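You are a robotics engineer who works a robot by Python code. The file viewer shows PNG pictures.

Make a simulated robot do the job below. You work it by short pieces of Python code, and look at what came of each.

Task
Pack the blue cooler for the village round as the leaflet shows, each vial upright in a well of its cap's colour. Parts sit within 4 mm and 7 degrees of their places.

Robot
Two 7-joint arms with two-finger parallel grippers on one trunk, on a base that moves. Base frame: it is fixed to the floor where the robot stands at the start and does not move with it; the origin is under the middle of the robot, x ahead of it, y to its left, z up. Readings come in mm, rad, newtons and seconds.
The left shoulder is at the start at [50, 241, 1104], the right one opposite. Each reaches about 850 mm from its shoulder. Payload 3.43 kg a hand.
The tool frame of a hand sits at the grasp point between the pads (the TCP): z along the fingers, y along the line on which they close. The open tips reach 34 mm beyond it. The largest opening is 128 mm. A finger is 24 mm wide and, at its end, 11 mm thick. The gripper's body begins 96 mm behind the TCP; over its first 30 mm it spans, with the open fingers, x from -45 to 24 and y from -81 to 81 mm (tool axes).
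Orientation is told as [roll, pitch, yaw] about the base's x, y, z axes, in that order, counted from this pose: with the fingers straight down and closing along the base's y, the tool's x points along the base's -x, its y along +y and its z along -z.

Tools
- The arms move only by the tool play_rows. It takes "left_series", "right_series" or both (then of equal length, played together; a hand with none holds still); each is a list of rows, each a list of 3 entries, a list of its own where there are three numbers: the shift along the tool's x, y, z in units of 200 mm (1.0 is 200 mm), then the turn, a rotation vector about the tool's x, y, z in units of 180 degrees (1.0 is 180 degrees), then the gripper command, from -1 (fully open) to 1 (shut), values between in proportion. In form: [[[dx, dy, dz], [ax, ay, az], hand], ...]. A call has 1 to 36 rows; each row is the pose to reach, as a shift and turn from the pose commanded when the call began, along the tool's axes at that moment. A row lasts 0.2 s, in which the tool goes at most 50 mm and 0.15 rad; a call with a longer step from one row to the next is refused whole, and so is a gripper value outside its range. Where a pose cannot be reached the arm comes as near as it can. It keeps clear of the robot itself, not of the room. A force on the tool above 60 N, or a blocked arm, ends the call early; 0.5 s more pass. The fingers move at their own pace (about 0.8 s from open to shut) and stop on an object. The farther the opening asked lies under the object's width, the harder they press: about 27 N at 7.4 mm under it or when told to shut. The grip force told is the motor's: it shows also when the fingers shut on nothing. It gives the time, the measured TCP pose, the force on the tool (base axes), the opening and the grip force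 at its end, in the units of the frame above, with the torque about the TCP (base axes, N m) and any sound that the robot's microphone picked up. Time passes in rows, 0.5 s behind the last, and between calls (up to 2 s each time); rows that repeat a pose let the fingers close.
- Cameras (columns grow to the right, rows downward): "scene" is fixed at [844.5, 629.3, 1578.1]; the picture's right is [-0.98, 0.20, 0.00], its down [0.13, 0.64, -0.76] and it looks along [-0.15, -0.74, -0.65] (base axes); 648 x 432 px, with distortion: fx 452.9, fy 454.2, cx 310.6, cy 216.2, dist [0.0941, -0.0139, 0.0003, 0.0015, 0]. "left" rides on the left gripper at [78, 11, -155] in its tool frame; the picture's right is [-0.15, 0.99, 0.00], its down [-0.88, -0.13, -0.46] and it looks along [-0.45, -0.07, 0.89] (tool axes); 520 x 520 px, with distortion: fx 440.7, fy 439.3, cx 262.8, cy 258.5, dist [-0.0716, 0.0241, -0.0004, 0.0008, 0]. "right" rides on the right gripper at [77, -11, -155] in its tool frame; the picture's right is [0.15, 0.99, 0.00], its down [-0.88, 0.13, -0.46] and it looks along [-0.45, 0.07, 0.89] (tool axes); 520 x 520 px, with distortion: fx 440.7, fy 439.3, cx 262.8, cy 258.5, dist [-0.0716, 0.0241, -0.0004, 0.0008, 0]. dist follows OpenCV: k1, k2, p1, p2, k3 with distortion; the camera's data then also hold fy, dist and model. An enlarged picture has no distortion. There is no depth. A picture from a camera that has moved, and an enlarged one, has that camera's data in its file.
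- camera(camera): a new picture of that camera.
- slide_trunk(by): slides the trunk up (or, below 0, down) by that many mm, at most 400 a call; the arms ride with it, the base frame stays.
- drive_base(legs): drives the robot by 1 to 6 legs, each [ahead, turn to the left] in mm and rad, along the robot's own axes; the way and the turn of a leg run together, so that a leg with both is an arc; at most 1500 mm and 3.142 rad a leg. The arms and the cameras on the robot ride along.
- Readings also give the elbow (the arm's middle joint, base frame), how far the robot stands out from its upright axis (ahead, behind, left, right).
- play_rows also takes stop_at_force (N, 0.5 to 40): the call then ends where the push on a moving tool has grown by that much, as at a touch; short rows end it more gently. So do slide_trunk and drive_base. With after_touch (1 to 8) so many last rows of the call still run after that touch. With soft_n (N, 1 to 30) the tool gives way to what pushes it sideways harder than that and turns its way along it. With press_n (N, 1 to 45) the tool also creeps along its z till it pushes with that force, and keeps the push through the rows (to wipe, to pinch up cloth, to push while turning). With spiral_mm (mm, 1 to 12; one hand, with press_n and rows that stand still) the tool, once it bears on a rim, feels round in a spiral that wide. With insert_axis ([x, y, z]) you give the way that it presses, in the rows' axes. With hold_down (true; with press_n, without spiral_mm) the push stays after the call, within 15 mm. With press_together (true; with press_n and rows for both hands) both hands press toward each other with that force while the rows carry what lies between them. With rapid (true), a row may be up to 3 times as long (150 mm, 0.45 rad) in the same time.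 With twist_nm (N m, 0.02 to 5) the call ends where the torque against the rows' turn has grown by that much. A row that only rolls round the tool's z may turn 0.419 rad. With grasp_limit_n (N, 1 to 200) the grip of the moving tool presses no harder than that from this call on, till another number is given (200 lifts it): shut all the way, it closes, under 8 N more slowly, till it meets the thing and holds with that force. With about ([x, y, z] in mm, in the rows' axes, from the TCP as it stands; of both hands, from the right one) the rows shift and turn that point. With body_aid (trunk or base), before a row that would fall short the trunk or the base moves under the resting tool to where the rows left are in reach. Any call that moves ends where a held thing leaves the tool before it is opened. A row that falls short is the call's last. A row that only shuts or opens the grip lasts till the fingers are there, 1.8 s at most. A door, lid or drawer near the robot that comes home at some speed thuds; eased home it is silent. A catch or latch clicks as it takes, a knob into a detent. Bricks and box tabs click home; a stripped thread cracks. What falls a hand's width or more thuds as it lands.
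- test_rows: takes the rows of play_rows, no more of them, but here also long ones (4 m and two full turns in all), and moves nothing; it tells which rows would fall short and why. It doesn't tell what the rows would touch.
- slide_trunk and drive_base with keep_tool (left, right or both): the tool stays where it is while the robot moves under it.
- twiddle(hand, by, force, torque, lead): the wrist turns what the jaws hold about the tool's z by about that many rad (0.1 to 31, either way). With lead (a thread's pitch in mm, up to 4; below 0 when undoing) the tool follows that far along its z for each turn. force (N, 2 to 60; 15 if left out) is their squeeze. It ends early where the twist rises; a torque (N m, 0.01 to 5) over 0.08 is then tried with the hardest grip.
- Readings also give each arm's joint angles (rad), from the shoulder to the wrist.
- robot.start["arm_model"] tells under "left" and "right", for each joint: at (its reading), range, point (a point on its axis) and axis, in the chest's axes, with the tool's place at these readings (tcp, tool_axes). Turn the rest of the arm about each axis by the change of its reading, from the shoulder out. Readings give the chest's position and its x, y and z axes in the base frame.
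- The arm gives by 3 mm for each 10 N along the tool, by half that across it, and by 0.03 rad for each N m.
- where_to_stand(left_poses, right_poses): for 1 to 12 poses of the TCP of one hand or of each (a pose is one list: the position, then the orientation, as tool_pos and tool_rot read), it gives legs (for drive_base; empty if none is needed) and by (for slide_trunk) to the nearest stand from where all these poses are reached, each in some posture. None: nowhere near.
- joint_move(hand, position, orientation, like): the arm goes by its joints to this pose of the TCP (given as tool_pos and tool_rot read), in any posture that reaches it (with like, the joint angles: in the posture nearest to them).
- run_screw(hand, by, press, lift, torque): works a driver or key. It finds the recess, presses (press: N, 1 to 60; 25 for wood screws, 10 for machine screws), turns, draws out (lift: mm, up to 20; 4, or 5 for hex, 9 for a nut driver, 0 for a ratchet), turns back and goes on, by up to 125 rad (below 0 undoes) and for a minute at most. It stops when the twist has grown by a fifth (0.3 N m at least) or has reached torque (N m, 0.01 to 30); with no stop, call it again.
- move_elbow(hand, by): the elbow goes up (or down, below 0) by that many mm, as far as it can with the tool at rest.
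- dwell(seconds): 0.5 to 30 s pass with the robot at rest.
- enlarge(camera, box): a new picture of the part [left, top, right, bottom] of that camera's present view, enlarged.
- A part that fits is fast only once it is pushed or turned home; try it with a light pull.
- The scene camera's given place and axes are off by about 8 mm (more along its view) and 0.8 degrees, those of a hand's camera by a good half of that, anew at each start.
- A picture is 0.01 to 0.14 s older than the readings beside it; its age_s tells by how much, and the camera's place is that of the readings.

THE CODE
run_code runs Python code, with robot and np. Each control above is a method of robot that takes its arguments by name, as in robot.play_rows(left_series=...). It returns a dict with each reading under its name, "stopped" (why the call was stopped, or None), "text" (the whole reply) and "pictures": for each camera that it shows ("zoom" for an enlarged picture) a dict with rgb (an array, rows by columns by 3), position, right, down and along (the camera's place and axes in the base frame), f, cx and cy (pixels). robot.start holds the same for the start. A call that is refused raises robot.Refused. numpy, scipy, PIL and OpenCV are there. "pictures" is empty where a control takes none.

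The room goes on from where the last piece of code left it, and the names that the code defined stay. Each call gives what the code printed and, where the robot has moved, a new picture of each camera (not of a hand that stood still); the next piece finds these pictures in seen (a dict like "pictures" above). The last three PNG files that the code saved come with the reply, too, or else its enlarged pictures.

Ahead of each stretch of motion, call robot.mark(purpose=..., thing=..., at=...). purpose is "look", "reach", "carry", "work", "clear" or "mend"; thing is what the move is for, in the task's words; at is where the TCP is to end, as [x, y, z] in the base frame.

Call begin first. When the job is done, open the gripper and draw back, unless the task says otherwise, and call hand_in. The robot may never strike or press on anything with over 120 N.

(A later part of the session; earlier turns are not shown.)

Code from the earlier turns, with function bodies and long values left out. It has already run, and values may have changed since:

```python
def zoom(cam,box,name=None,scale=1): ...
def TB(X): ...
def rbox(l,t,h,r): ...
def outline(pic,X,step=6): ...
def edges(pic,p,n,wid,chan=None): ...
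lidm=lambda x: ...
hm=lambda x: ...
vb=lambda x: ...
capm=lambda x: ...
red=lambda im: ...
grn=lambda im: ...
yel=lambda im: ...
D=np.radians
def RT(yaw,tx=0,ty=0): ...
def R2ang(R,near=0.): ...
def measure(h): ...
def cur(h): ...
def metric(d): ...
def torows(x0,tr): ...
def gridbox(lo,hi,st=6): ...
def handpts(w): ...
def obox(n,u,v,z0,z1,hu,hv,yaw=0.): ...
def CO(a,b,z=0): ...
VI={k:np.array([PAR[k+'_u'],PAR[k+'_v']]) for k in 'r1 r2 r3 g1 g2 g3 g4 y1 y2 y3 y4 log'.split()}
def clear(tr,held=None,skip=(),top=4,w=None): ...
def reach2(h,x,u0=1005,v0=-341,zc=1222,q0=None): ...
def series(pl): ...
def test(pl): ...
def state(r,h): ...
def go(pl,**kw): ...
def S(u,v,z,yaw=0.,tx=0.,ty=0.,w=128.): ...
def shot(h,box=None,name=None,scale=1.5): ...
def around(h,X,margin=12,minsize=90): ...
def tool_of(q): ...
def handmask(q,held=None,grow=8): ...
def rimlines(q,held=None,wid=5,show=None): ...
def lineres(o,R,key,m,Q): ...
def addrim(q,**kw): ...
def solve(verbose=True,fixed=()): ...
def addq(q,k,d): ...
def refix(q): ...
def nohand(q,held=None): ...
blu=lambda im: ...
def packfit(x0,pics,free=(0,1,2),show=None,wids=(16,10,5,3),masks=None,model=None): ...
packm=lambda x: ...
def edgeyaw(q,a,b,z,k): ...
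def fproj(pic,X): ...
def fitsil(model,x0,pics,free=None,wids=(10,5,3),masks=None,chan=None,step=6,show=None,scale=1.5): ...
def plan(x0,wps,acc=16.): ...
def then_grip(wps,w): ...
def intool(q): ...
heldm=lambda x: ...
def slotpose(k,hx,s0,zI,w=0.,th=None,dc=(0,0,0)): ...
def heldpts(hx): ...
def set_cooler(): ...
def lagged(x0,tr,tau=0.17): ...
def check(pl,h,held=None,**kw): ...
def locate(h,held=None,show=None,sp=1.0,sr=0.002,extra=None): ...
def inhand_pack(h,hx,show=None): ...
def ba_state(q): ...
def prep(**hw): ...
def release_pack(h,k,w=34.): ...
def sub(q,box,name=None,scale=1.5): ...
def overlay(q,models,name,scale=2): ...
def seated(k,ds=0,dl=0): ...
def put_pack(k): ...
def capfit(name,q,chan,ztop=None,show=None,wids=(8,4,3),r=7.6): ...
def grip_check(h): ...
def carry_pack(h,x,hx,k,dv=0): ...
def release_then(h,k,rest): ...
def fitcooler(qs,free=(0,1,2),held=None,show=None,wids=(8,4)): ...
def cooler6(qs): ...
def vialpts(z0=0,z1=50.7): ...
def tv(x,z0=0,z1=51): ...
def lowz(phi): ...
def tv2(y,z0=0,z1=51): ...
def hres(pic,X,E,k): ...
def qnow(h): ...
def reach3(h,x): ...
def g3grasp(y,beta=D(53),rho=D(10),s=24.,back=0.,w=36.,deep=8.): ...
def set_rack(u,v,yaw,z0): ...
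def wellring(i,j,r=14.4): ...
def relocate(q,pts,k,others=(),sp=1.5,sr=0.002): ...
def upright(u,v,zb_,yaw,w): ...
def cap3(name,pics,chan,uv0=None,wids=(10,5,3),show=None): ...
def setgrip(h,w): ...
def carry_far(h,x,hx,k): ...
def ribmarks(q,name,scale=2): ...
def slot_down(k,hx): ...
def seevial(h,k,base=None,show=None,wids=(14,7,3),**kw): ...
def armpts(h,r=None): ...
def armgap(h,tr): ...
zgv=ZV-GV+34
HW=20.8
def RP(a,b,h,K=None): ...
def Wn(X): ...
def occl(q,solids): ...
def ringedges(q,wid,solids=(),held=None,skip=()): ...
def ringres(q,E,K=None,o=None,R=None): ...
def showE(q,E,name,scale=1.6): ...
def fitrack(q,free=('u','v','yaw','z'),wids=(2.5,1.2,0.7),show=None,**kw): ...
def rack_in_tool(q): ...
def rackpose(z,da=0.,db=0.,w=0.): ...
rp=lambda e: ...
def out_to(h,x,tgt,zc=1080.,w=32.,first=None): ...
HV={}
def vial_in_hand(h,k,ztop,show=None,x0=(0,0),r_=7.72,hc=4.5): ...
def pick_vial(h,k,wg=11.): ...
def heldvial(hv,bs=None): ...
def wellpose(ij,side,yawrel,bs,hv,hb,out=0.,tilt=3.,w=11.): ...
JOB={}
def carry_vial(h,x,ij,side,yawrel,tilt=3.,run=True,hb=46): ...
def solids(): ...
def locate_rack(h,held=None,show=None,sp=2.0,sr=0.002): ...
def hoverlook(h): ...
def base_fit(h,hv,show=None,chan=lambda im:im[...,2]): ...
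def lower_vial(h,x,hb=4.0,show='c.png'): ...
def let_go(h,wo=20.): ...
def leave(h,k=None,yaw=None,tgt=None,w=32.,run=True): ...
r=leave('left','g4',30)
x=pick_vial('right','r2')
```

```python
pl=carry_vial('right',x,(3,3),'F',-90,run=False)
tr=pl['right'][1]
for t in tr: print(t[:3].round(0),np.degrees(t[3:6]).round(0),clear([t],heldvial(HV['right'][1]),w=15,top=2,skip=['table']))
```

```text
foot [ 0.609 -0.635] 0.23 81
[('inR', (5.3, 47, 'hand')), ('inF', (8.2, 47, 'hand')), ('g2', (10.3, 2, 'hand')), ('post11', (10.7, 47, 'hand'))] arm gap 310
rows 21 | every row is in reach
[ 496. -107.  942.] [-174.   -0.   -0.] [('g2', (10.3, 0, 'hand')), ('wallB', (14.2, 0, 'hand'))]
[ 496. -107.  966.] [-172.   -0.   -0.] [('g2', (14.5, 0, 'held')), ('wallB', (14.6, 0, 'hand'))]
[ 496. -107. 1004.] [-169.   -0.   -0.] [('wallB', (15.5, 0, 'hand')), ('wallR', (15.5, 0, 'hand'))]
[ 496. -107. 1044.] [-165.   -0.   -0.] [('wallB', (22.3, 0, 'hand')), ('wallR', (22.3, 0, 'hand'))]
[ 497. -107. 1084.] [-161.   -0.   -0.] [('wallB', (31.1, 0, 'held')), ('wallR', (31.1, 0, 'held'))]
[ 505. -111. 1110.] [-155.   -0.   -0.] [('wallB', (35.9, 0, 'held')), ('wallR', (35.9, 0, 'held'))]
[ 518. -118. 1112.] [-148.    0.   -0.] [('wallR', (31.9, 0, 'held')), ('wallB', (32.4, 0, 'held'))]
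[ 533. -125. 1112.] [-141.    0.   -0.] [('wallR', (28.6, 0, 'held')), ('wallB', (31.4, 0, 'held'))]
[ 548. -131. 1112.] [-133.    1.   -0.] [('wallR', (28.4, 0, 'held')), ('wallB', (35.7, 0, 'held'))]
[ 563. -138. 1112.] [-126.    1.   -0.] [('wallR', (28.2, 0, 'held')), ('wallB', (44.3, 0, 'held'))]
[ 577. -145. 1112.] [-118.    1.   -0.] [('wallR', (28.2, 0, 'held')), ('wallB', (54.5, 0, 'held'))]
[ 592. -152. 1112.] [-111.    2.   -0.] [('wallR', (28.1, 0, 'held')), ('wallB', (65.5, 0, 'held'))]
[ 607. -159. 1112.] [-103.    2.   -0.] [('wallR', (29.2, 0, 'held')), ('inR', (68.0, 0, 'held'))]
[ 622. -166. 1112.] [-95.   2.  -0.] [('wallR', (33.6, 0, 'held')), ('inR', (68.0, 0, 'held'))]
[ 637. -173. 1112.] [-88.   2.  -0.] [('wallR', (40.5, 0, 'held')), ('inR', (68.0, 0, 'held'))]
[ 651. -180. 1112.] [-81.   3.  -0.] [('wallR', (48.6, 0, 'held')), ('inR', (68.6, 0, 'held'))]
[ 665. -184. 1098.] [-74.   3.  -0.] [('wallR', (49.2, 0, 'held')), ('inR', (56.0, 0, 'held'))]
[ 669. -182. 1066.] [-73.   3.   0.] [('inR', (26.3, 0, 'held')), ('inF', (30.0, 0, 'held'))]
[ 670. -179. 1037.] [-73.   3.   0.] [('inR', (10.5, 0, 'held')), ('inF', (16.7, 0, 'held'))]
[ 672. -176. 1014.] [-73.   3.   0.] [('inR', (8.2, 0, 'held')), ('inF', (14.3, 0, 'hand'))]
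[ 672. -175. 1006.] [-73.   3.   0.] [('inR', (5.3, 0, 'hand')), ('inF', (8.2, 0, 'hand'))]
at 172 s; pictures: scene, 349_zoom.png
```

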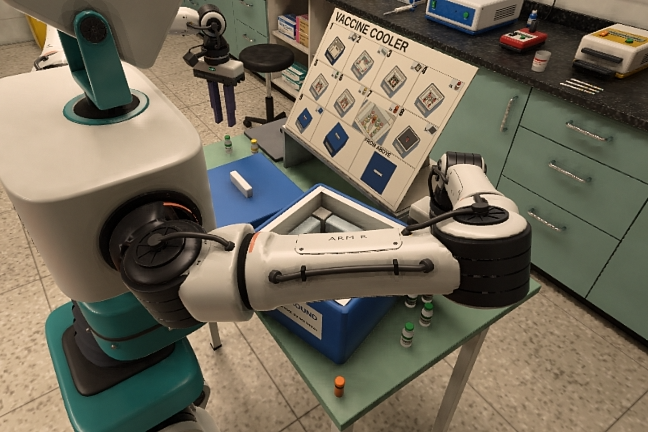

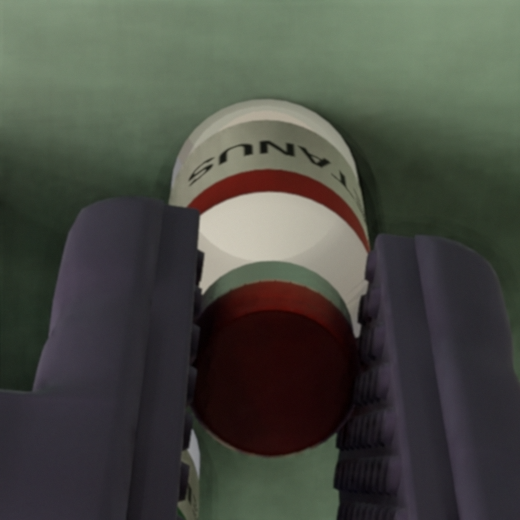

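```python
r=carry_vial('right',x,(3,3),'F',-90)
x,q,hv2=hoverlook('right')
```

```text
foot [ 0.606 -0.634] 0.23 81
[('inR', (5.3, 47, 'hand')), ('inF', (8.2, 47, 'hand')), ('g2', (10.3, 2, 'hand')), ('post11', (10.7, 47, 'hand'))] arm gap 310
rows 21 | every row is in reach
stopped: None ['time: 176.2', "right joints allow a turn about the tool's z of: [3.665, -2.443]", 'stops so far: 1, the hardest at 63 N']
right at [ 671.221 -174.548 1007.2    -73.079    3.094    0.401] err [-0.761  0.223  1.672 -0.405  0.094  0.401] F [0.455 0.568 0.   ] M [-0.001  0.022  0.01 ] w 14.7 10.6 q [1.894, 0.822, -1.845, 2.231, -1.368, 1.431, -0.494]
rack-locate 483 med 0.22 shift [-1.2  1.2 -2.1] [ 0.46 -0.05 -0.  ]
cap now [0.442 0.228] was [0.333 0.161] 1.04
off target [-1.408  2.165 -0.916]
at 176 s; pictures: scene, right, a.png, b.png
```

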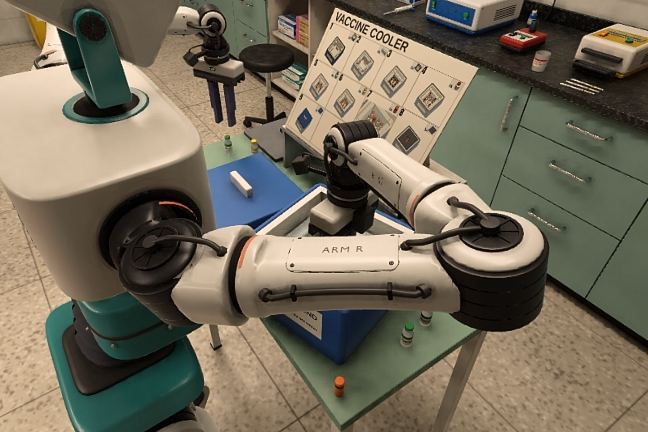

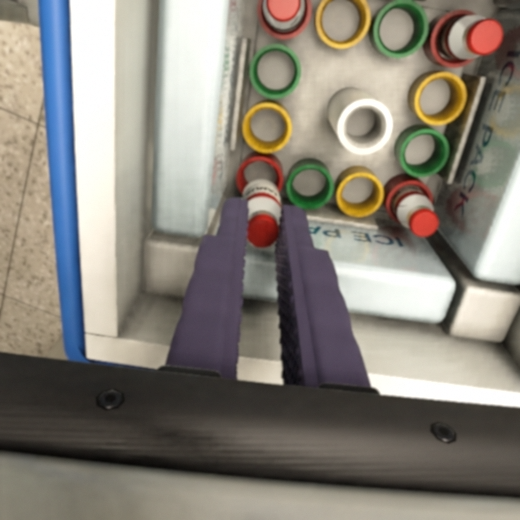

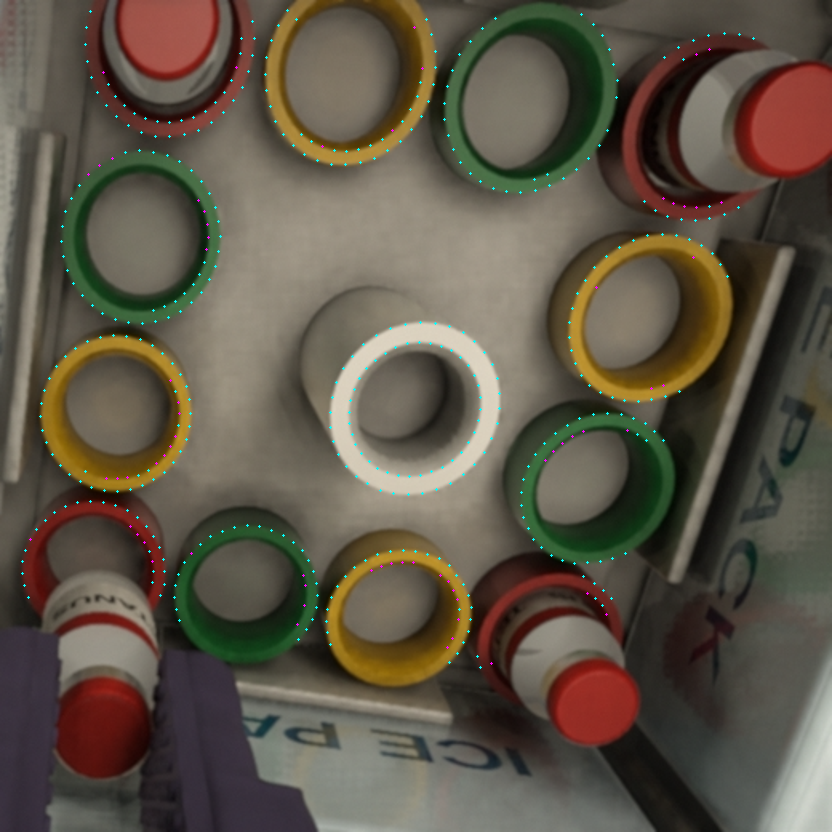

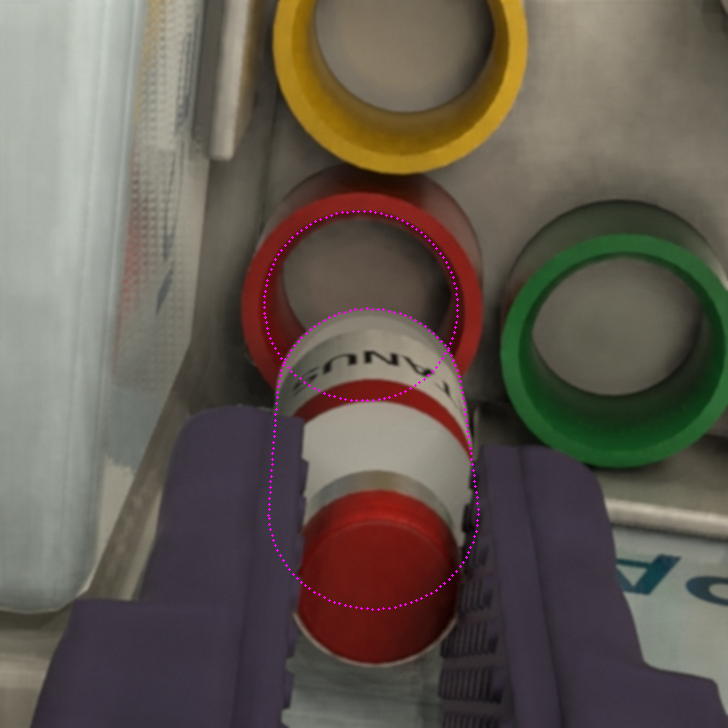

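```python
r=lower_vial('right',x)
for k in ['g1','g2','g3']:
    print(k)
    for yw in range(-195,31,15):
        x_=S(*VI[k],zgv,D(yw),w=28)
        print('  ',yw,clear([x_],skip=[k,'table'],top=2),reach3('right',x_)[0])
```

```text
foot [ 0.593 -0.644] 0.26 81
[('inR', (3.7, 0, 'hand')), ('inF', (3.8, 6, 'hand')), ('post11', (6.9, 6, 'hand'))] [('inF', (2.6, 0, 'hand')), ('inR', (4.2, 0, 'hand'))]
stopped: None ['time: 178.6', "right joints allow a turn about the tool's z of: [3.491, -2.443]", 'stops so far: 1, the hardest at 63 N']
right at [ 676.242 -175.244  965.7    -72.575    2.693   -0.057] err [ 1.983 -1.17   2.172  0.099 -0.307 -0.057] F [ 0.616  0.176 -0.1  ] M [-0.018  0.008 -0.02 ] w 14.7 11.1 q [1.819, 0.805, -1.911, 2.253, -1.496, 1.361, -0.457]
g1
   -195 [('g2', (11.0, 0, 'hand')), ('wallB', (21.3, 0, 'hand'))] 0.0
   -180 [('g2', (12.8, 0, 'hand')), ('wallB', (21.3, 0, 'hand'))] 0.0
   -165 [('g2', (10.5, 0, 'hand')), ('wallR', (21.3, 0, 'hand'))] 0.0
   -150 [('g2', (10.1, 0, 'hand')), ('wallR', (21.3, 0, 'hand'))] 0.0
   -135 [('g2', (13.8, 0, 'hand')), ('wallR', (21.3, 0, 'hand'))] 0.0
   -120 [('g2', (19.9, 0, 'hand')), ('wallR', (21.3, 0, 'hand'))] 0.0
   -105 [('wallR', (21.4, 0, 'hand')), ('g3', (24.1, 0, 'hand'))] 0.0
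   -90 [('g2', (25.8, 0, 'hand')), ('g3', (26.3, 0, 'hand'))] 0.0
   -75 [('g2', (19.9, 0, 'hand')), ('g3', (25.7, 0, 'hand'))] 0.0
   -60 [('g2', (14.9, 0, 'hand')), ('g3', (23.7, 0, 'hand'))] 0.0
   -45 [('g2', (11.6, 0, 'hand')), ('wallB', (22.4, 0, 'hand'))] 0.0
   -30 [('g2', (10.1, 0, 'hand')), ('wallB', (21.3, 0, 'hand'))] 0.0
   -15 [('g2', (11.0, 0, 'hand')), ('wallB', (21.3, 0, 'hand'))] 0.0
   0 [('g2', (12.8, 0, 'hand')), ('wallB', (21.3, 0, 'hand'))] 0.0
   15 [('g2', (10.5, 0, 'hand')), ('wallB', (21.3, 0, 'hand'))] 0.0
   30 [('g2', (10.1, 0, 'hand')), ('wallR', (21.3, 0, 'hand'))] 0.0
g2
   -195 [('wallR', (-10.2, 0, 'hand')), ('wallB', (0.7, 0, 'hand'))] 0.0
   -180 [('wallR', (-10.5, 0, 'hand')), ('wallB', (-2.2, 0, 'hand'))] 0.0
   -165 [('wallR', (-8.5, 0, 'hand')), ('wallB', (5.2, 0, 'hand'))] 0.0
   -150 [('wallR', (-10.1, 0, 'hand')), ('g1', (10.1, 0, 'hand'))] 0.0
   -135 [('wallR', (-10.5, 0, 'hand')), ('g1', (13.8, 0, 'hand'))] 0.0
   -120 [('wallR', (-8.6, 0, 'hand')), ('post-11', (17.2, 0, 'hand'))] 0.0
   -105 [('wallR', (-4.5, 0, 'hand')), ('wallB', (19.5, 0, 'hand'))] 0.0
   -90 [('wallR', (1.4, 0, 'hand')), ('wallB', (14.9, 0, 'hand'))] 0.0
   -75 [('wallR', (8.8, 0, 'hand')), ('wallB', (10.7, 0, 'hand'))] 0.0
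   -60 [('wallB', (3.4, 0, 'hand')), ('wallR', (3.4, 0, 'hand'))] 0.0
   -45 [('wallR', (-3.0, 0, 'hand')), ('wallB', (-1.9, 0, 'hand'))] 0.0
   -30 [('wallR', (-7.6, 0, 'hand')), ('wallB', (0.0, 0, 'hand'))] 0.0
   -15 [('wallR', (-10.2, 0, 'hand')), ('wallB', (0.7, 0, 'hand'))] 0.0
   0 [('wallR', (-10.5, 0, 'hand')), ('wallB', (-2.2, 0, 'hand'))] 0.0
   15 [('wallR', (-8.5, 0, 'hand')), ('wallB', (5.2, 0, 'hand'))] 0.0
   30 [('wallR', (-10.1, 0, 'hand')), ('g1', (10.1, 0, 'hand'))] 0.0
g3
   -195 [('wallR', (21.3, 0, 'hand')), ('g1', (33.2, 0, 'hand'))] 0.0
   -180 [('wallR', (21.3, 0, 'hand')), ('g1', (39.3, 0, 'hand'))] 0.0
   -165 [('wallR', (21.3, 0, 'hand')), ('g1', (38.9, 0, 'hand'))] 0.0
   -150 [('wallR', (21.3, 0, 'hand')), ('g1', (34.5, 0, 'hand'))] 0.0
   -135 [('wallR', (21.3, 0, 'hand')), ('wallF', (28.0, 0, 'hand'))] 0.0
   -120 [('wallR', (21.3, 0, 'hand')), ('g1', (24.5, 0, 'hand'))] 0.0
   -105 [('wallR', (21.3, 0, 'hand')), ('g1', (24.1, 0, 'hand'))] 0.0
   -90 [('wallR', (25.9, 0, 'hand')), ('g1', (26.3, 0, 'hand'))] 0.0
   -75 [('g1', (25.7, 0, 'hand')), ('wallR', (40.5, 0, 'hand'))] 0.0
   -60 [('g1', (23.7, 0, 'hand')), ('wallR', (29.4, 0, 'hand'))] 0.0
   -45 [('wallR', (21.4, 0, 'hand')), ('g1', (25.1, 0, 'hand'))] 0.0
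   -30 [('wallR', (21.3, 0, 'hand')), ('g1', (28.4, 0, 'hand'))] 0.0
   -15 [('wallR', (21.3, 0, 'hand')), ('g1', (33.2, 0, 'hand'))] 0.0
   0 [('wallR', (21.3, 0, 'hand')), ('g1', (39.3, 0, 'hand'))] 0.0
   15 [('wallR', (21.3, 0, 'hand')), ('g1', (38.9, 0, 'hand'))] 0.0
   30 [('wallR', (21.3, 0, 'hand')), ('g1', (34.5, 0, 'hand'))] 0.0
at 179 s; pictures: scene, right, c.png
```

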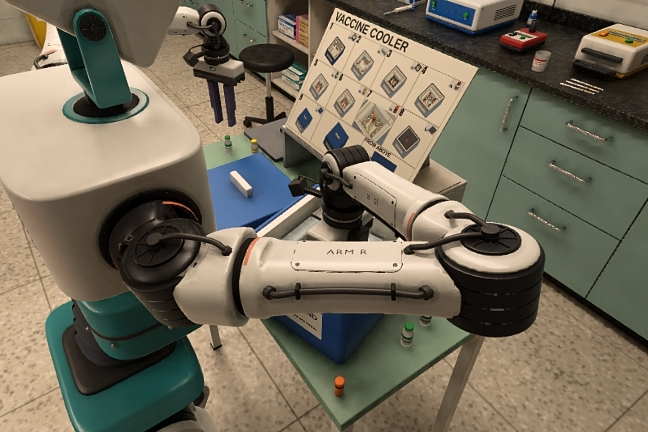

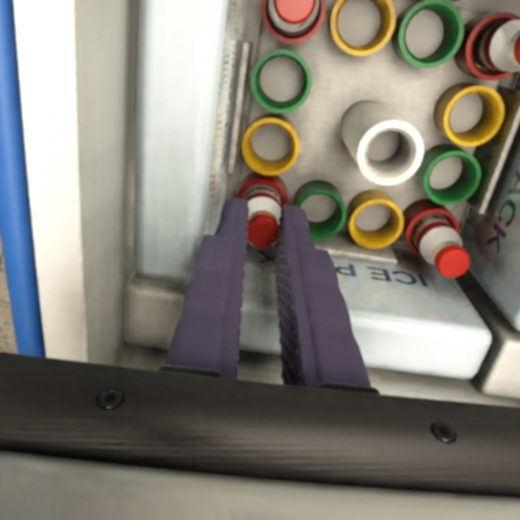

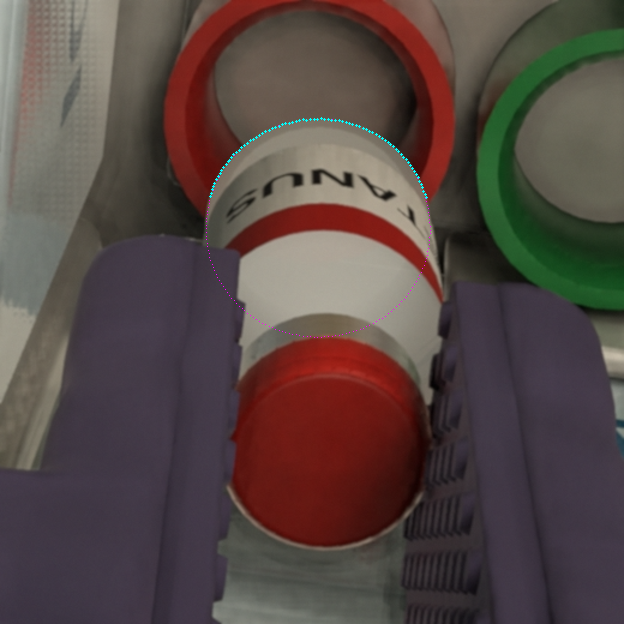

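```python
assert r['stopped'] is None
let_go('right')
hv_=np.array([0,0,24.5]);
def opt(ij,side,yr,tilt,w,h='right'):
    J=dict(ij=ij,side=side,yawrel=yr,bs=hv_[:2],hv=hv_,tilt=tilt,w=w);tl=np.tan(D(tilt))
    xs=[wellpose(hb=4,out=7.5*tl,**J),wellpose(hb=HW-2,out=0.1,**J),wellpose(hb=46,out=-2,**J)]
    print(ij,side,yr,tilt,w,h,'open',clear(xs[:1],w=w,top=3),'| shut',clear(xs,w=14.8,top=2),reach3(h,xs[0]))
opt((1,3),'F',-90,3,20);opt((1,3),'R',-180,4.5,18.5);opt((1,3),'R',0,4.5,18.5)
opt((3,-1),'F',-90,3,20);opt((-3,1),'B',-90,3,20);opt((-1,-3),'L',0,3,20,'left')
opt((3,1),'F',90,3,20,'left');opt((3,1),'F',-90,3,20,'left');opt((-3,-1),'B',90,3,20,'left');opt((1,-3),'L',0,3,20,'left')
```

```text
grip 179.3 None 19.5 0.1 F [-0.64  -0.491  0.4  ] []
(1, 3) F -90 3 20 right open [('vr2', (4.1, 0, 'hand')), ('inR', (5.0, 0, 'hand')), ('ribR', (16.6, 0, 'hand'))] | shut [('inR', (5.0, 0, 'hand')), ('vr2', (6.7, 0, 'hand'))] (np.float64(0.0), array([ 1.8 ,  0.76, -1.91,  2.14, -1.48,  1.36, -0.52]))
(1, 3) R -180 4.5 18.5 right open [('inR', (0.2, 0, 'hand')), ('tube', (9.0, 0, 'hand')), ('vr2', (11.3, 0, 'hand'))] | shut [('inR', (2.0, 0, 'hand')), ('tube', (10.8, 0, 'hand'))] (np.float64(0.0), array([ 1.89,  0.69, -2.  ,  2.2 , -1.53,  1.32,  1.17]))
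(1, 3) R 0 4.5 18.5 right open [('inR', (0.2, 0, 'hand')), ('tube', (9.0, 0, 'hand')), ('vr2', (11.3, 0, 'hand'))] | shut [('inR', (2.0, 0, 'hand')), ('tube', (10.8, 0, 'hand'))] (np.float64(0.0), array([ 1.6 ,  0.75, -1.68,  2.2 , -1.64,  1.56, -1.97]))
(3, -1) F -90 3 20 right open [('inF', (1.9, 0, 'hand')), ('tube', (9.8, 0, 'hand')), ('vr4', (11.3, 0, 'hand'))] | shut [('inF', (3.9, 0, 'hand')), ('vr4', (11.3, 0, 'hand'))] (np.float64(0.0), array([ 1.79,  0.6 , -1.88,  2.24, -1.49,  1.33, -0.26]))
(-3, 1) B -90 3 20 right open [('inB', (1.8, 0, 'hand')), ('tube', (9.8, 0, 'hand')), ('vr1', (11.3, 0, 'hand'))] | shut [('inB', (3.9, 0, 'hand')), ('vr1', (11.3, 0, 'hand'))] (np.float64(0.0), array([ 1.78,  0.61, -1.88,  2.02, -1.55,  1.3 , -0.47]))
(-1, -3) L 0 3 20 left open [('inL', (3.7, 0, 'hand')), ('tube', (9.8, 0, 'hand')), ('vr3', (11.3, 0, 'hand'))] | shut [('inL', (4.6, 0, 'hand')), ('vr3', (11.3, 0, 'hand'))] (np.float64(0.0), array([ 1.72, -0.03, -1.79,  1.62, -1.41,  1.4 , -1.24]))
(3, 1) F 90 3 20 left open [('inF', (2.0, 0, 'hand')), ('tube', (9.8, 0, 'hand')), ('vr2', (11.3, 0, 'hand'))] | shut [('inF', (3.9, 0, 'hand')), ('vr2', (11.3, 0, 'hand'))] (np.float64(0.0), array([ 1.73, -0.22, -1.78,  1.5 , -1.35,  1.32,  0.39]))
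(3, 1) F -90 3 20 left open [('inF', (2.0, 0, 'hand')), ('tube', (9.8, 0, 'hand')), ('vr2', (11.3, 0, 'hand'))] | shut [('inF', (3.9, 0, 'hand')), ('vr2', (11.3, 0, 'hand'))] (np.float64(0.0), array([ 1.58, -0.2 , -1.65,  1.5 , -1.51,  1.47, -2.73]))
(-3, -1) B 90 3 20 left open [('inB', (1.8, 0, 'hand')), ('tube', (9.8, 0, 'hand')), ('vr3', (11.3, 0, 'hand'))] | shut [('inB', (3.9, 0, 'hand')), ('vr3', (11.3, 0, 'hand'))] (np.float64(0.0), array([ 1.78, -0.09, -1.86,  1.52, -1.39,  1.3 ,  0.27]))
(1, -3) L 0 3 20 left open [('inL', (3.8, 0, 'hand')), ('tube', (9.8, 0, 'hand')), ('vr4', (11.3, 0, 'hand'))] | shut [('inL', (4.7, 0, 'hand')), ('vr4', (11.3, 0, 'hand'))] (np.float64(0.0), array([ 1.75, -0.07, -1.8 ,  1.68, -1.39,  1.36, -1.15]))
at 179 s; pictures: scene, right
```

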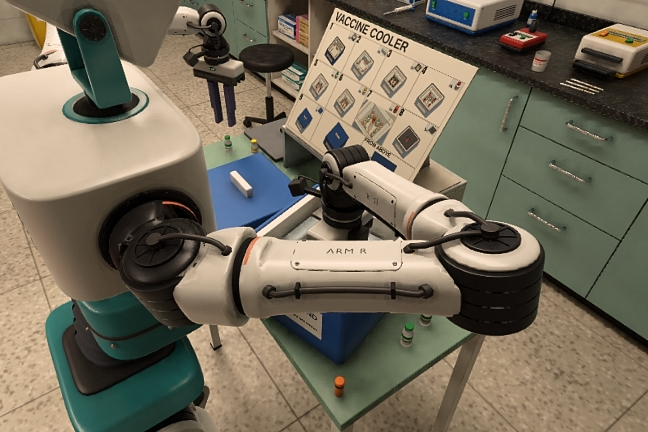

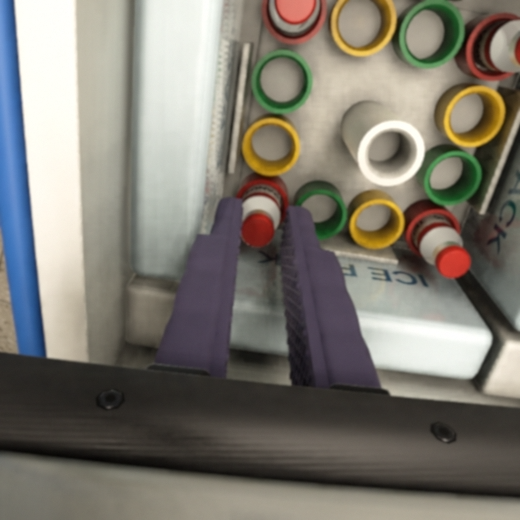

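```python
r=leave('right','g1',-80)
x=pick_vial('left','g4')
```

```text
rack-locate 448 med 0.22 shift [-2.1  1.5 -1.4] [ 0.63 -0.03  0.03]
[('vr2', (0.1, 32, 'hand')), ('inF', (1.9, 0, 'hand')), ('inR', (4.4, 30, 'hand')), ('post11', (6.3, 30, 'hand')), ('ribR', (16.4, 0, 'hand'))] arm gap 314
rows 12 | every row is in reach
stopped: None ['time: 182.2', "right joints allow a turn about the tool's z of: [3.84, -2.094]", 'stops so far: 1, the hardest at 63 N']
right at [538.53  -68.7   986.9   -80.825   0.516   0.   ] err [ 0.034 -0.987  2.4   -0.825  0.516  0.   ] F [-0.024 -0.315  1.   ] M [0.004 0.009 0.02 ] w 31.6 0.0 q [1.805, 0.932, -1.871, 1.772, -1.452, 1.443, -0.909]
seen g4 [ 587.411 -821.212    7.699] 0.43 170
[('y3', (38.3, 4, 'hand')), ('table', (42.5, 4, 'hand')), ('pad', (63.6, 4, 'hand')), ('lid', (64.1, 4, 'hand'))]
stopped: None ['time: 184.3', "left joints allow a turn about the tool's z of: [0.524, -5.236]", 'stops so far: 1, the hardest at 63 N']
left at [ 585.503 -818.824  934.5     29.538    0.115    0.057] err [-1.908  2.388  0.     0.029  0.115  0.057] F [-0.431 -0.253 -0.6  ] M [0.004 0.009 0.   ] w 14.7 13.5 q [1.868, 1.326, -2.086, 1.639, -1.51, 1.34, -2.354]
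in hand [ 0.223  0.022 24.602] 0.64 76
at 184 s; pictures: scene, right, left, a.png
```

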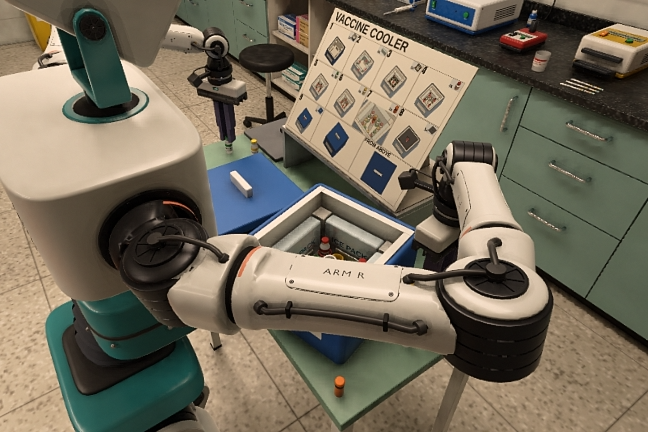

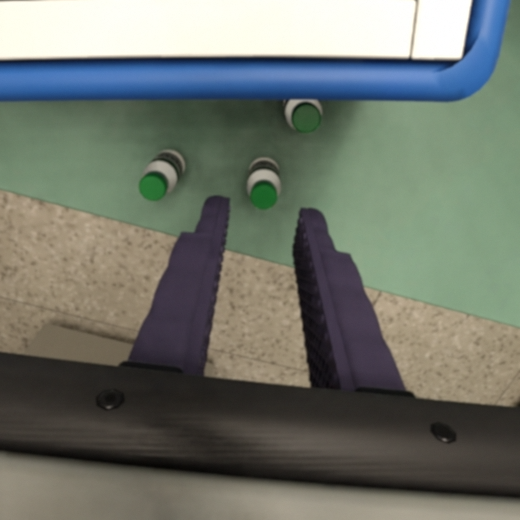

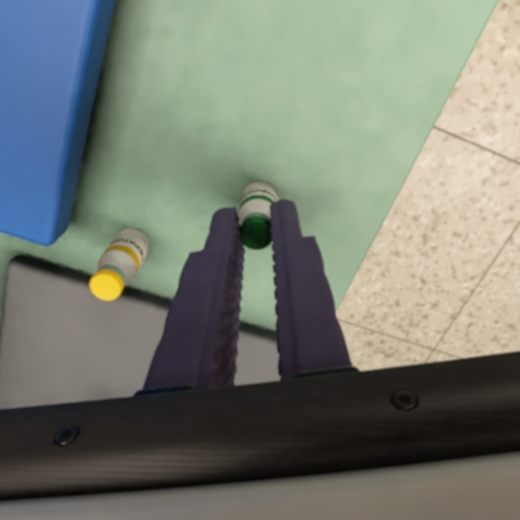

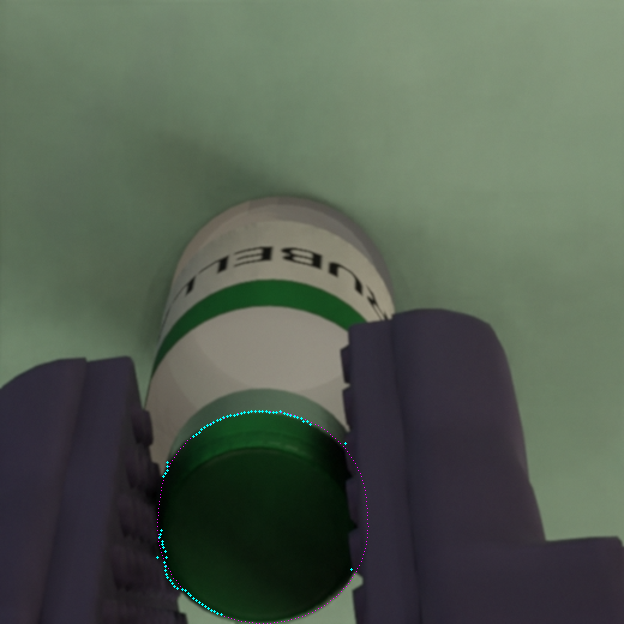

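```python
pl=carry_vial('left',x,(-1,-3),'L',0,run=False)
# direct hand-to-hand distance
xr=cur('right');PR=TB(handpts(32)@RT(*xr[3:6]).T)+xr[:3]
from scipy.spatial import cKDTree
def handgap(h,tr,held=None):
    o='left' if h=='right' else 'right';xo=cur(o);T=cKDTree(TB(handpts(xo[6])@RT(*xo[3:6]).T)+xo[:3]);b=1e9
    for t in tr:
        hp=handpts(t[6]);hp=hp if held is None else np.vstack([hp,held])
        b=min(b,T.query(TB(hp@RT(*t[3:6]).T)+t[:3])[0].min())
    return round(b)
print(handgap('left',pl['left'][1]),handpts(32).min(0),handpts(32).max(0))
```

```text
foot [-0.274  0.581] 0.69 66
[('inL', (9.9, 42, 'hand')), ('vr3', (13.8, 47, 'held')), ('tube', (19.4, 39, 'held')), ('ribL', (21.8, 47, 'held'))] arm gap 39
rows 21 | every row is in reach
17 [ -50.  -81. -280.] [115.  81.  34.]
at 184 s; pictures: scene, 375_zoom.png
```

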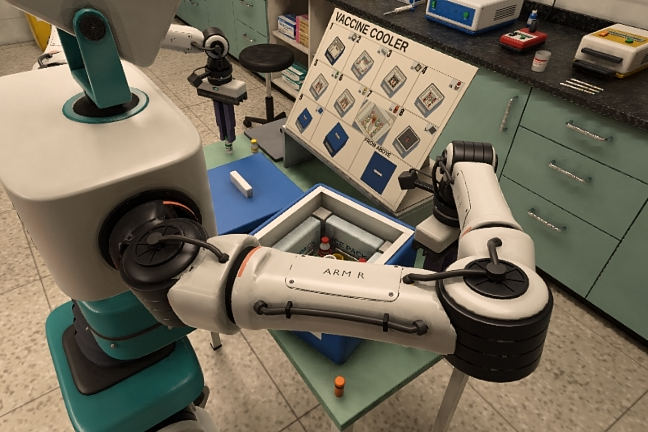

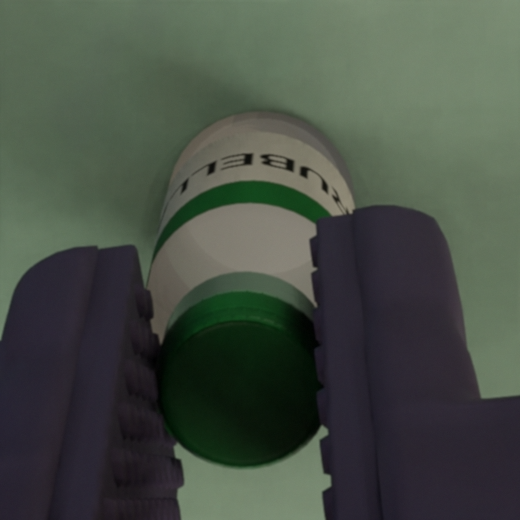

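```python
J=JOB['left'];tl=np.tan(D(3))
xs=[wellpose(hb=hb,out=0,**J) for hb in (140,120,100,80,60,46,30,15,4)]
print([handgap('left',[t]) for t in xs]);print([handgap('left',[t]) for t in pl['left'][1][-8:]])
hp=handpts(32);print(hp[hp[:,0]>60].min(0),hp[hp[:,0]>60].max(0))
t=robot.test_rows(**series({'left':(x,np.vstack([pl['left'][1],xs[-3:]]))}));print(t['text'])
zoom('scene',[370,130,500,280],'a.png',1.5)
```

```text
[25, 24, 23, 22, 21, 20, 19, 18, 18]
[131, 91, 53, 22, 17, 17, 18, 18]
[  60.833  -40.    -205.   ] [ 115.   40. -135.]
every row is in reach
at 184 s; pictures: scene, a.png
```

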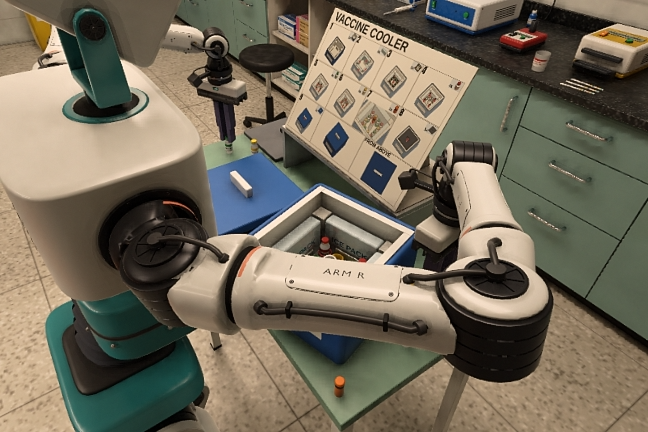

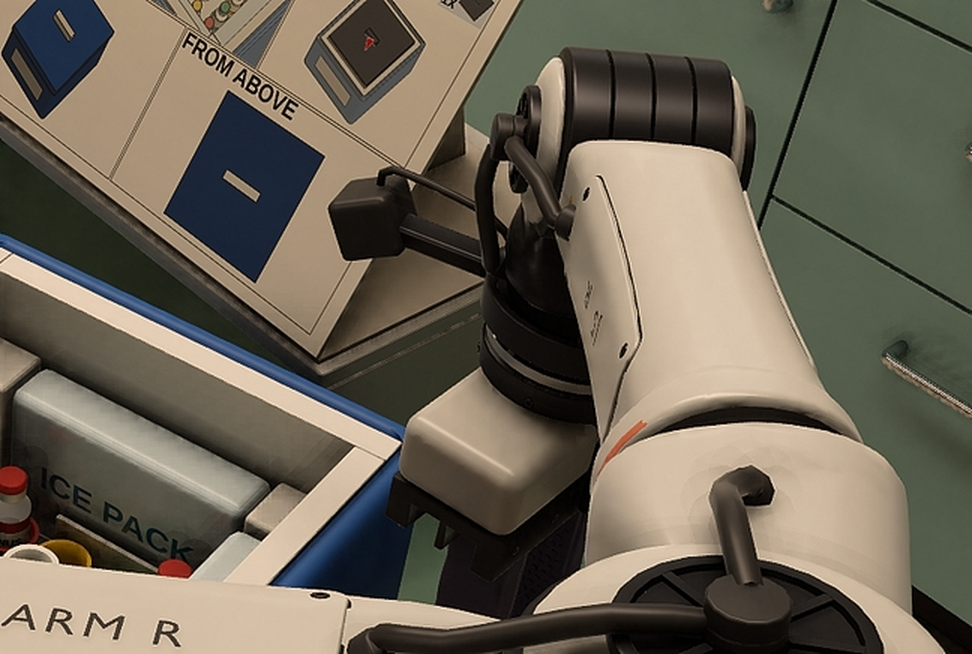

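```python
r=carry_vial('left',x,(-1,-3),'L',0)
x,q,hv2=hoverlook('left')
```

```text
foot [-0.276  0.574] 0.88 67
[('inL', (9.9, 42, 'hand')), ('vr3', (13.8, 47, 'held')), ('tube', (19.4, 39, 'held')), ('ribL', (21.8, 47, 'held'))] arm gap 39
rows 21 | every row is in reach
stopped: None ['time: 188.9', "left joints allow a turn about the tool's z of: [1.745, -2.618]", 'stops so far: 1, the hardest at 63 N']
left at [ 644.074 -272.902 1005.7     17.455   -3.209   -0.229] err [-1.174  1.44  -0.269  0.129 -0.209 -0.229] F [-0.262 -0.107  0.3  ] M [ 0.001 -0.022 -0.02 ] w 14.7 13.6 q [1.941, -0.059, -1.874, 1.609, -1.182, 1.307, -1.302]
rack-locate 394 med 0.18 shift [-1.1  0.4 -0.9] [ 0.7  -0.04 -0.03]
cap now [ 0.087 -0.018] was [0.223 0.022] 0.52
off target [-0.827  0.681 -1.898]
at 189 s; pictures: scene, left, a.png, b.png
```

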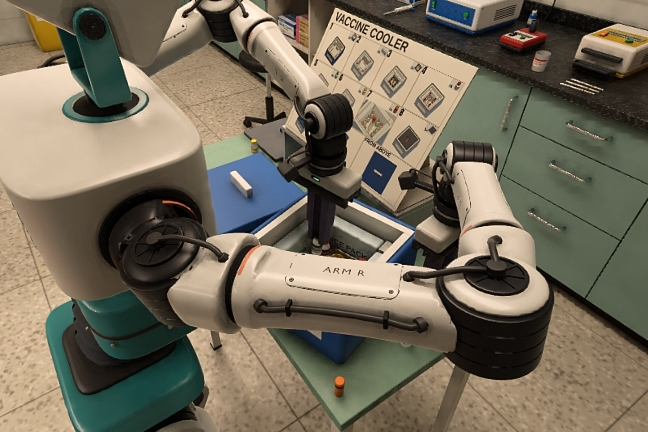

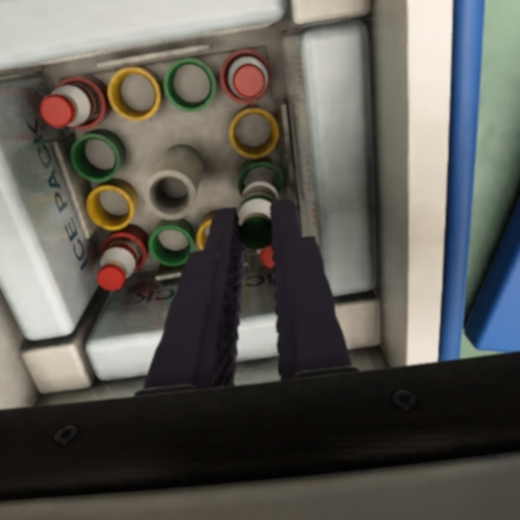

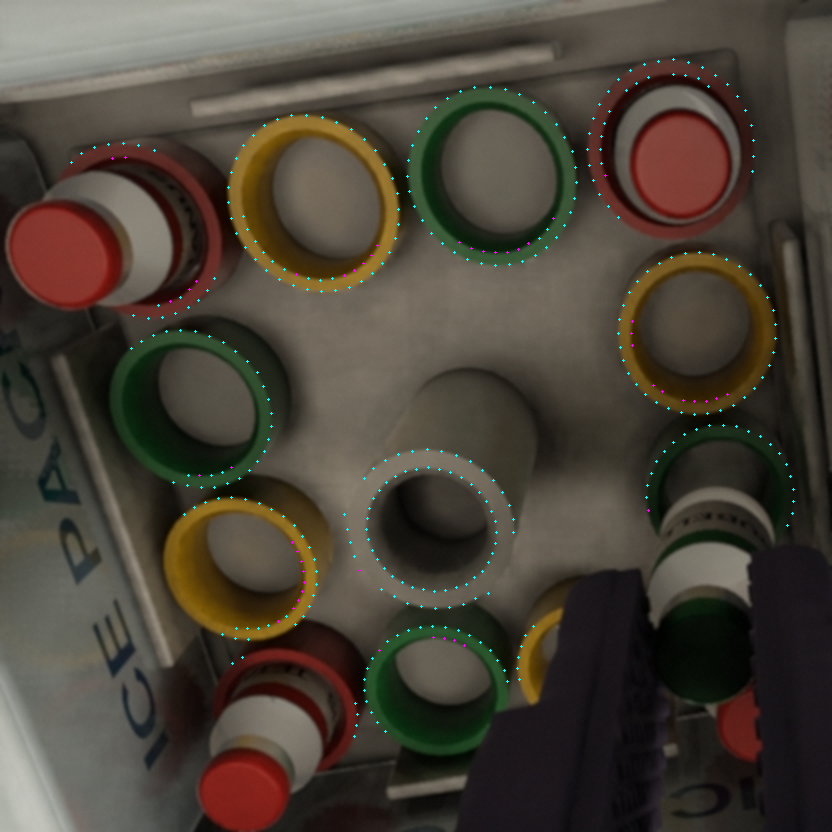

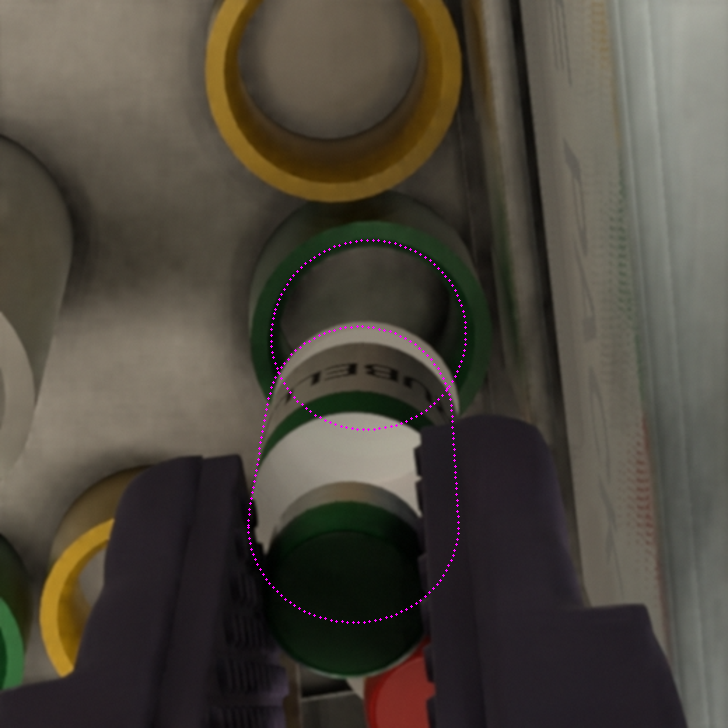

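```python
r=lower_vial('left',x)
for k in ['y1','y2','y3']:
    print(k)
    for yw in range(0,181,20):
        x_=S(*VI[k],zgv,D(yw),w=32)
        print('  ',yw,clear([x_],skip=[k,'table'],top=2),reach3('left',x_))
```

```text
foot [0.222 1.267] 0.24 82
[('inL', (5.5, 6, 'hand')), ('tube', (11.1, 6, 'hand')), ('vr3', (11.1, 6, 'hand'))] [('inL', (4.2, 0, 'hand')), ('tube', (8.5, 0, 'hand'))]
stopped: stopped in row 7 (left hand): the force on the tool changed by as much as was asked; the commanded pose now lies on the row's line, as far along as the tool got ['time: 191.3', "left joints allow a turn about the tool's z of: [1.745, -2.967]", 'stops so far: 1, the hardest at 63 N', "stopped in row 7 (left hand): the force on the tool changed by as much as was asked; the commanded pose now lies on the row's line, as far along as the tool got"]
left at [ 645.809 -278.075  966.5     16.814   -2.693    0.172] err [ 0.529 -1.96   2.567 -0.512  0.307  0.172] F [-0.107  0.262  0.2  ] M [0.004 0.009 0.04 ] w 14.7 14.1 q [1.873, -0.066, -1.93, 1.623, -1.248, 1.239, -1.292]
y1
   0 [('y2', (21.6, 0, 'hand')), ('lid', (61.0, 0, 'hand'))] (np.float64(0.0), array([ 1.95,  2.  , -2.03,  2.25, -1.76,  1.58, -2.88]))
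   20 [('y2', (20.1, 0, 'hand')), ('lid', (58.9, 0, 'hand'))] (np.float64(0.0), array([ 1.99,  2.01, -2.06,  2.25, -1.77,  1.6 , -2.53]))
   40 [('y2', (22.2, 0, 'hand')), ('lid', (59.7, 0, 'hand'))] (np.float64(0.0), array([ 1.93,  2.  , -2.02,  2.25, -1.76,  1.57, -2.18]))
   60 [('y2', (19.7, 0, 'hand')), ('lid', (63.9, 0, 'hand'))] (np.float64(0.0), array([ 1.91,  1.99, -2.01,  2.25, -1.76,  1.56, -1.83]))
   80 [('y2', (23.1, 0, 'hand')), ('lid', (71.1, 0, 'hand'))] (np.float64(0.0), array([ 1.86,  1.98, -1.97,  2.25, -1.75,  1.54, -1.48]))
   100 [('y2', (31.6, 0, 'hand')), ('lid', (73.4, 0, 'hand'))] (np.float64(0.0), array([ 2.06,  2.03, -2.1 ,  2.25, -1.79,  1.63, -1.14]))
   120 [('y2', (37.9, 0, 'hand')), ('lid', (65.1, 0, 'hand'))] (np.float64(0.0), array([ 2.01,  2.02, -2.07,  2.25, -1.78,  1.61, -0.79]))
   140 [('y2', (36.5, 0, 'hand')), ('lid', (60.1, 0, 'hand'))] (np.float64(0.0), array([ 1.95,  2.  , -2.03,  2.25, -1.76,  1.58, -0.44]))
   160 [('y2', (29.6, 0, 'hand')), ('lid', (58.8, 0, 'hand'))] (np.float64(0.0), array([ 1.94,  2.  , -2.03,  2.25, -1.76,  1.58, -0.09]))
   180 [('y2', (21.6, 0, 'hand')), ('lid', (61.0, 0, 'hand'))] (np.float64(0.0), array([ 1.89,  1.99, -1.99,  2.25, -1.75,  1.55,  0.27]))
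y2
   0 [('lid', (14.6, 0, 'hand')), ('y1', (21.6, 0, 'hand'))] (np.float64(0.0), array([ 1.85,  1.76, -2.02,  2.27, -1.72,  1.47, -2.63]))
   20 [('lid', (13.2, 0, 'hand')), ('y1', (20.1, 0, 'hand'))] (np.float64(0.0), array([ 1.86,  1.76, -2.03,  2.27, -1.72,  1.48, -2.28]))
   40 [('lid', (13.8, 0, 'hand')), ('y1', (22.2, 0, 'hand'))] (np.float64(0.0), array([ 1.86,  1.76, -2.02,  2.27, -1.72,  1.48, -1.94]))
   60 [('lid', (16.8, 0, 'hand')), ('y1', (19.7, 0, 'hand'))] (np.float64(0.0), array([ 1.95,  1.77, -2.1 ,  2.27, -1.73,  1.5 , -1.59]))
   80 [('lid', (22.9, 0, 'hand')), ('y1', (23.1, 0, 'hand'))] (np.float64(0.0), array([ 1.94,  1.77, -2.1 ,  2.27, -1.73,  1.49, -1.24]))
   100 [('lid', (24.0, 0, 'hand')), ('y1', (31.6, 0, 'hand'))] (np.float64(0.0), array([ 1.96,  1.77, -2.11,  2.27, -1.73,  1.5 , -0.89]))
   120 [('lid', (17.5, 0, 'hand')), ('y1', (37.9, 0, 'hand'))] (np.float64(0.0), array([ 1.82,  1.76, -1.99,  2.27, -1.72,  1.47, -0.54]))
   140 [('lid', (14.0, 0, 'hand')), ('y1', (36.5, 0, 'hand'))] (np.float64(0.0), array([ 1.94,  1.77, -2.09,  2.27, -1.73,  1.49, -0.19]))
   160 [('lid', (13.2, 0, 'hand')), ('y1', (29.6, 0, 'hand'))] (np.float64(0.0), array([ 1.74,  1.75, -1.92,  2.27, -1.71,  1.45,  0.16]))
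   180 [('lid', (14.6, 0, 'hand')), ('y1', (21.6, 0, 'hand'))] (np.float64(0.0), array([ 1.99,  1.78, -2.13,  2.27, -1.73,  1.51,  0.5 ]))
y3
   0 [('lid', (11.3, 0, 'hand')), ('board', (24.4, 0, 'hand'))] (np.float64(0.0), array([ 1.87,  1.07, -2.16,  1.55, -1.41,  1.26, -2.75]))
   20 [('lid', (10.6, 0, 'hand')), ('board', (27.7, 0, 'hand'))] (np.float64(0.0), array([ 1.88,  1.07, -2.17,  1.55, -1.41,  1.25, -2.41]))
   40 [('lid', (13.4, 0, 'hand')), ('pad', (27.6, 0, 'hand'))] (np.float64(0.0), array([ 1.89,  1.07, -2.19,  1.55, -1.4 ,  1.25, -2.06]))
   60 [('lid', (18.5, 0, 'hand')), ('pad', (27.5, 0, 'hand'))] (np.float64(0.0), array([ 1.91,  1.06, -2.21,  1.55, -1.39,  1.24, -1.71]))
   80 [('lid', (24.2, 0, 'hand')), ('pad', (27.5, 0, 'hand'))] (np.float64(0.0), array([ 1.92,  1.06, -2.22,  1.55, -1.39,  1.23, -1.36]))
   100 [('lid', (18.4, 0, 'hand')), ('pad', (27.5, 0, 'hand'))] (np.float64(0.0), array([ 1.92,  1.06, -2.23,  1.55, -1.38,  1.23, -1.01]))
   120 [('board', (10.3, 0, 'hand')), ('lid', (13.0, 0, 'hand'))] (np.float64(0.0), array([ 1.95,  1.04, -2.28,  1.55, -1.36,  1.21, -0.67]))
   140 [('lid', (10.9, 0, 'hand')), ('board', (13.9, 0, 'hand'))] (np.float64(0.0), array([ 1.97,  1.04, -2.31,  1.55, -1.35,  1.2 , -0.32]))
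   160 [('lid', (10.9, 0, 'hand')), ('board', (12.9, 0, 'hand'))] (np.float64(0.0), array([ 2.  ,  1.02, -2.35,  1.55, -1.33,  1.18,  0.02]))
   180 [('lid', (11.3, 0, 'hand')), ('pad', (31.8, 0, 'hand'))] (np.float64(0.0), array([ 1.99,  1.03, -2.34,  1.55, -1.33,  1.18,  0.37]))
at 191 s; pictures: scene, left, c.png
```

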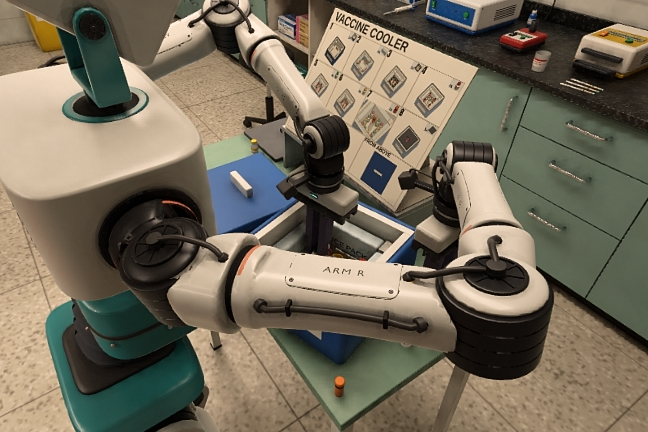

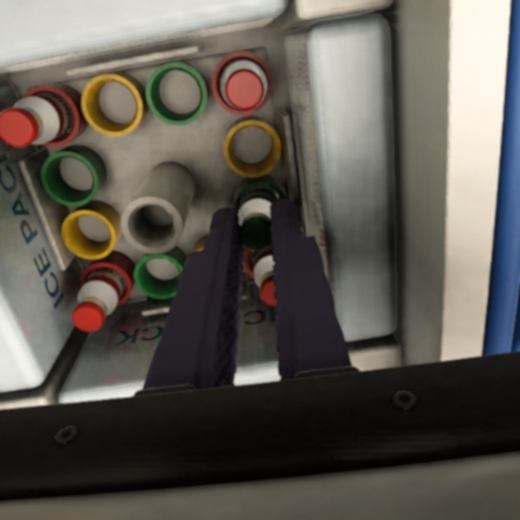

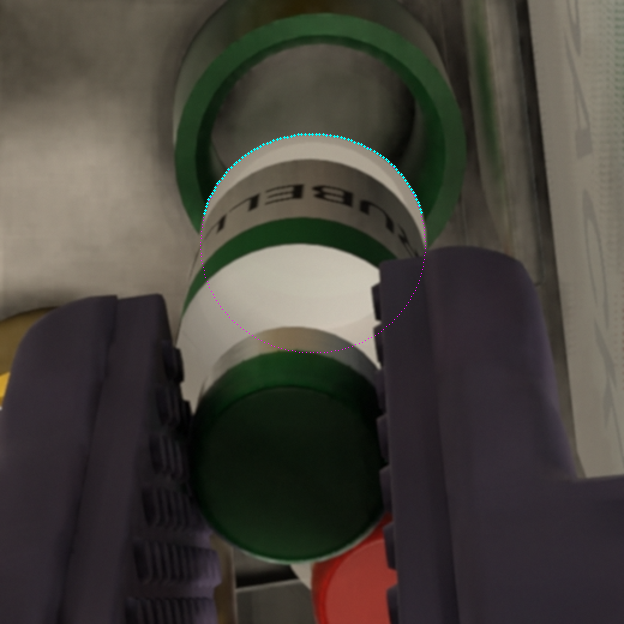

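```python
x,q=locate_rack('left',heldvial(HV['left'][1]));print(x-wellpose(hb=4,out=7.5*np.tan(D(3)),**JOB['left']))
shot('left',[200,150,320,270],'a.png',1.3)
```

```text
rack-locate 346 med 0.17 shift [-0.4  1.9 -1.1] [ 0.84 -0.3  -0.18]
[-0.024  0.082  1.439  0.005 -0.001  0.     0.   ]
at 191 s; pictures: a.png
```

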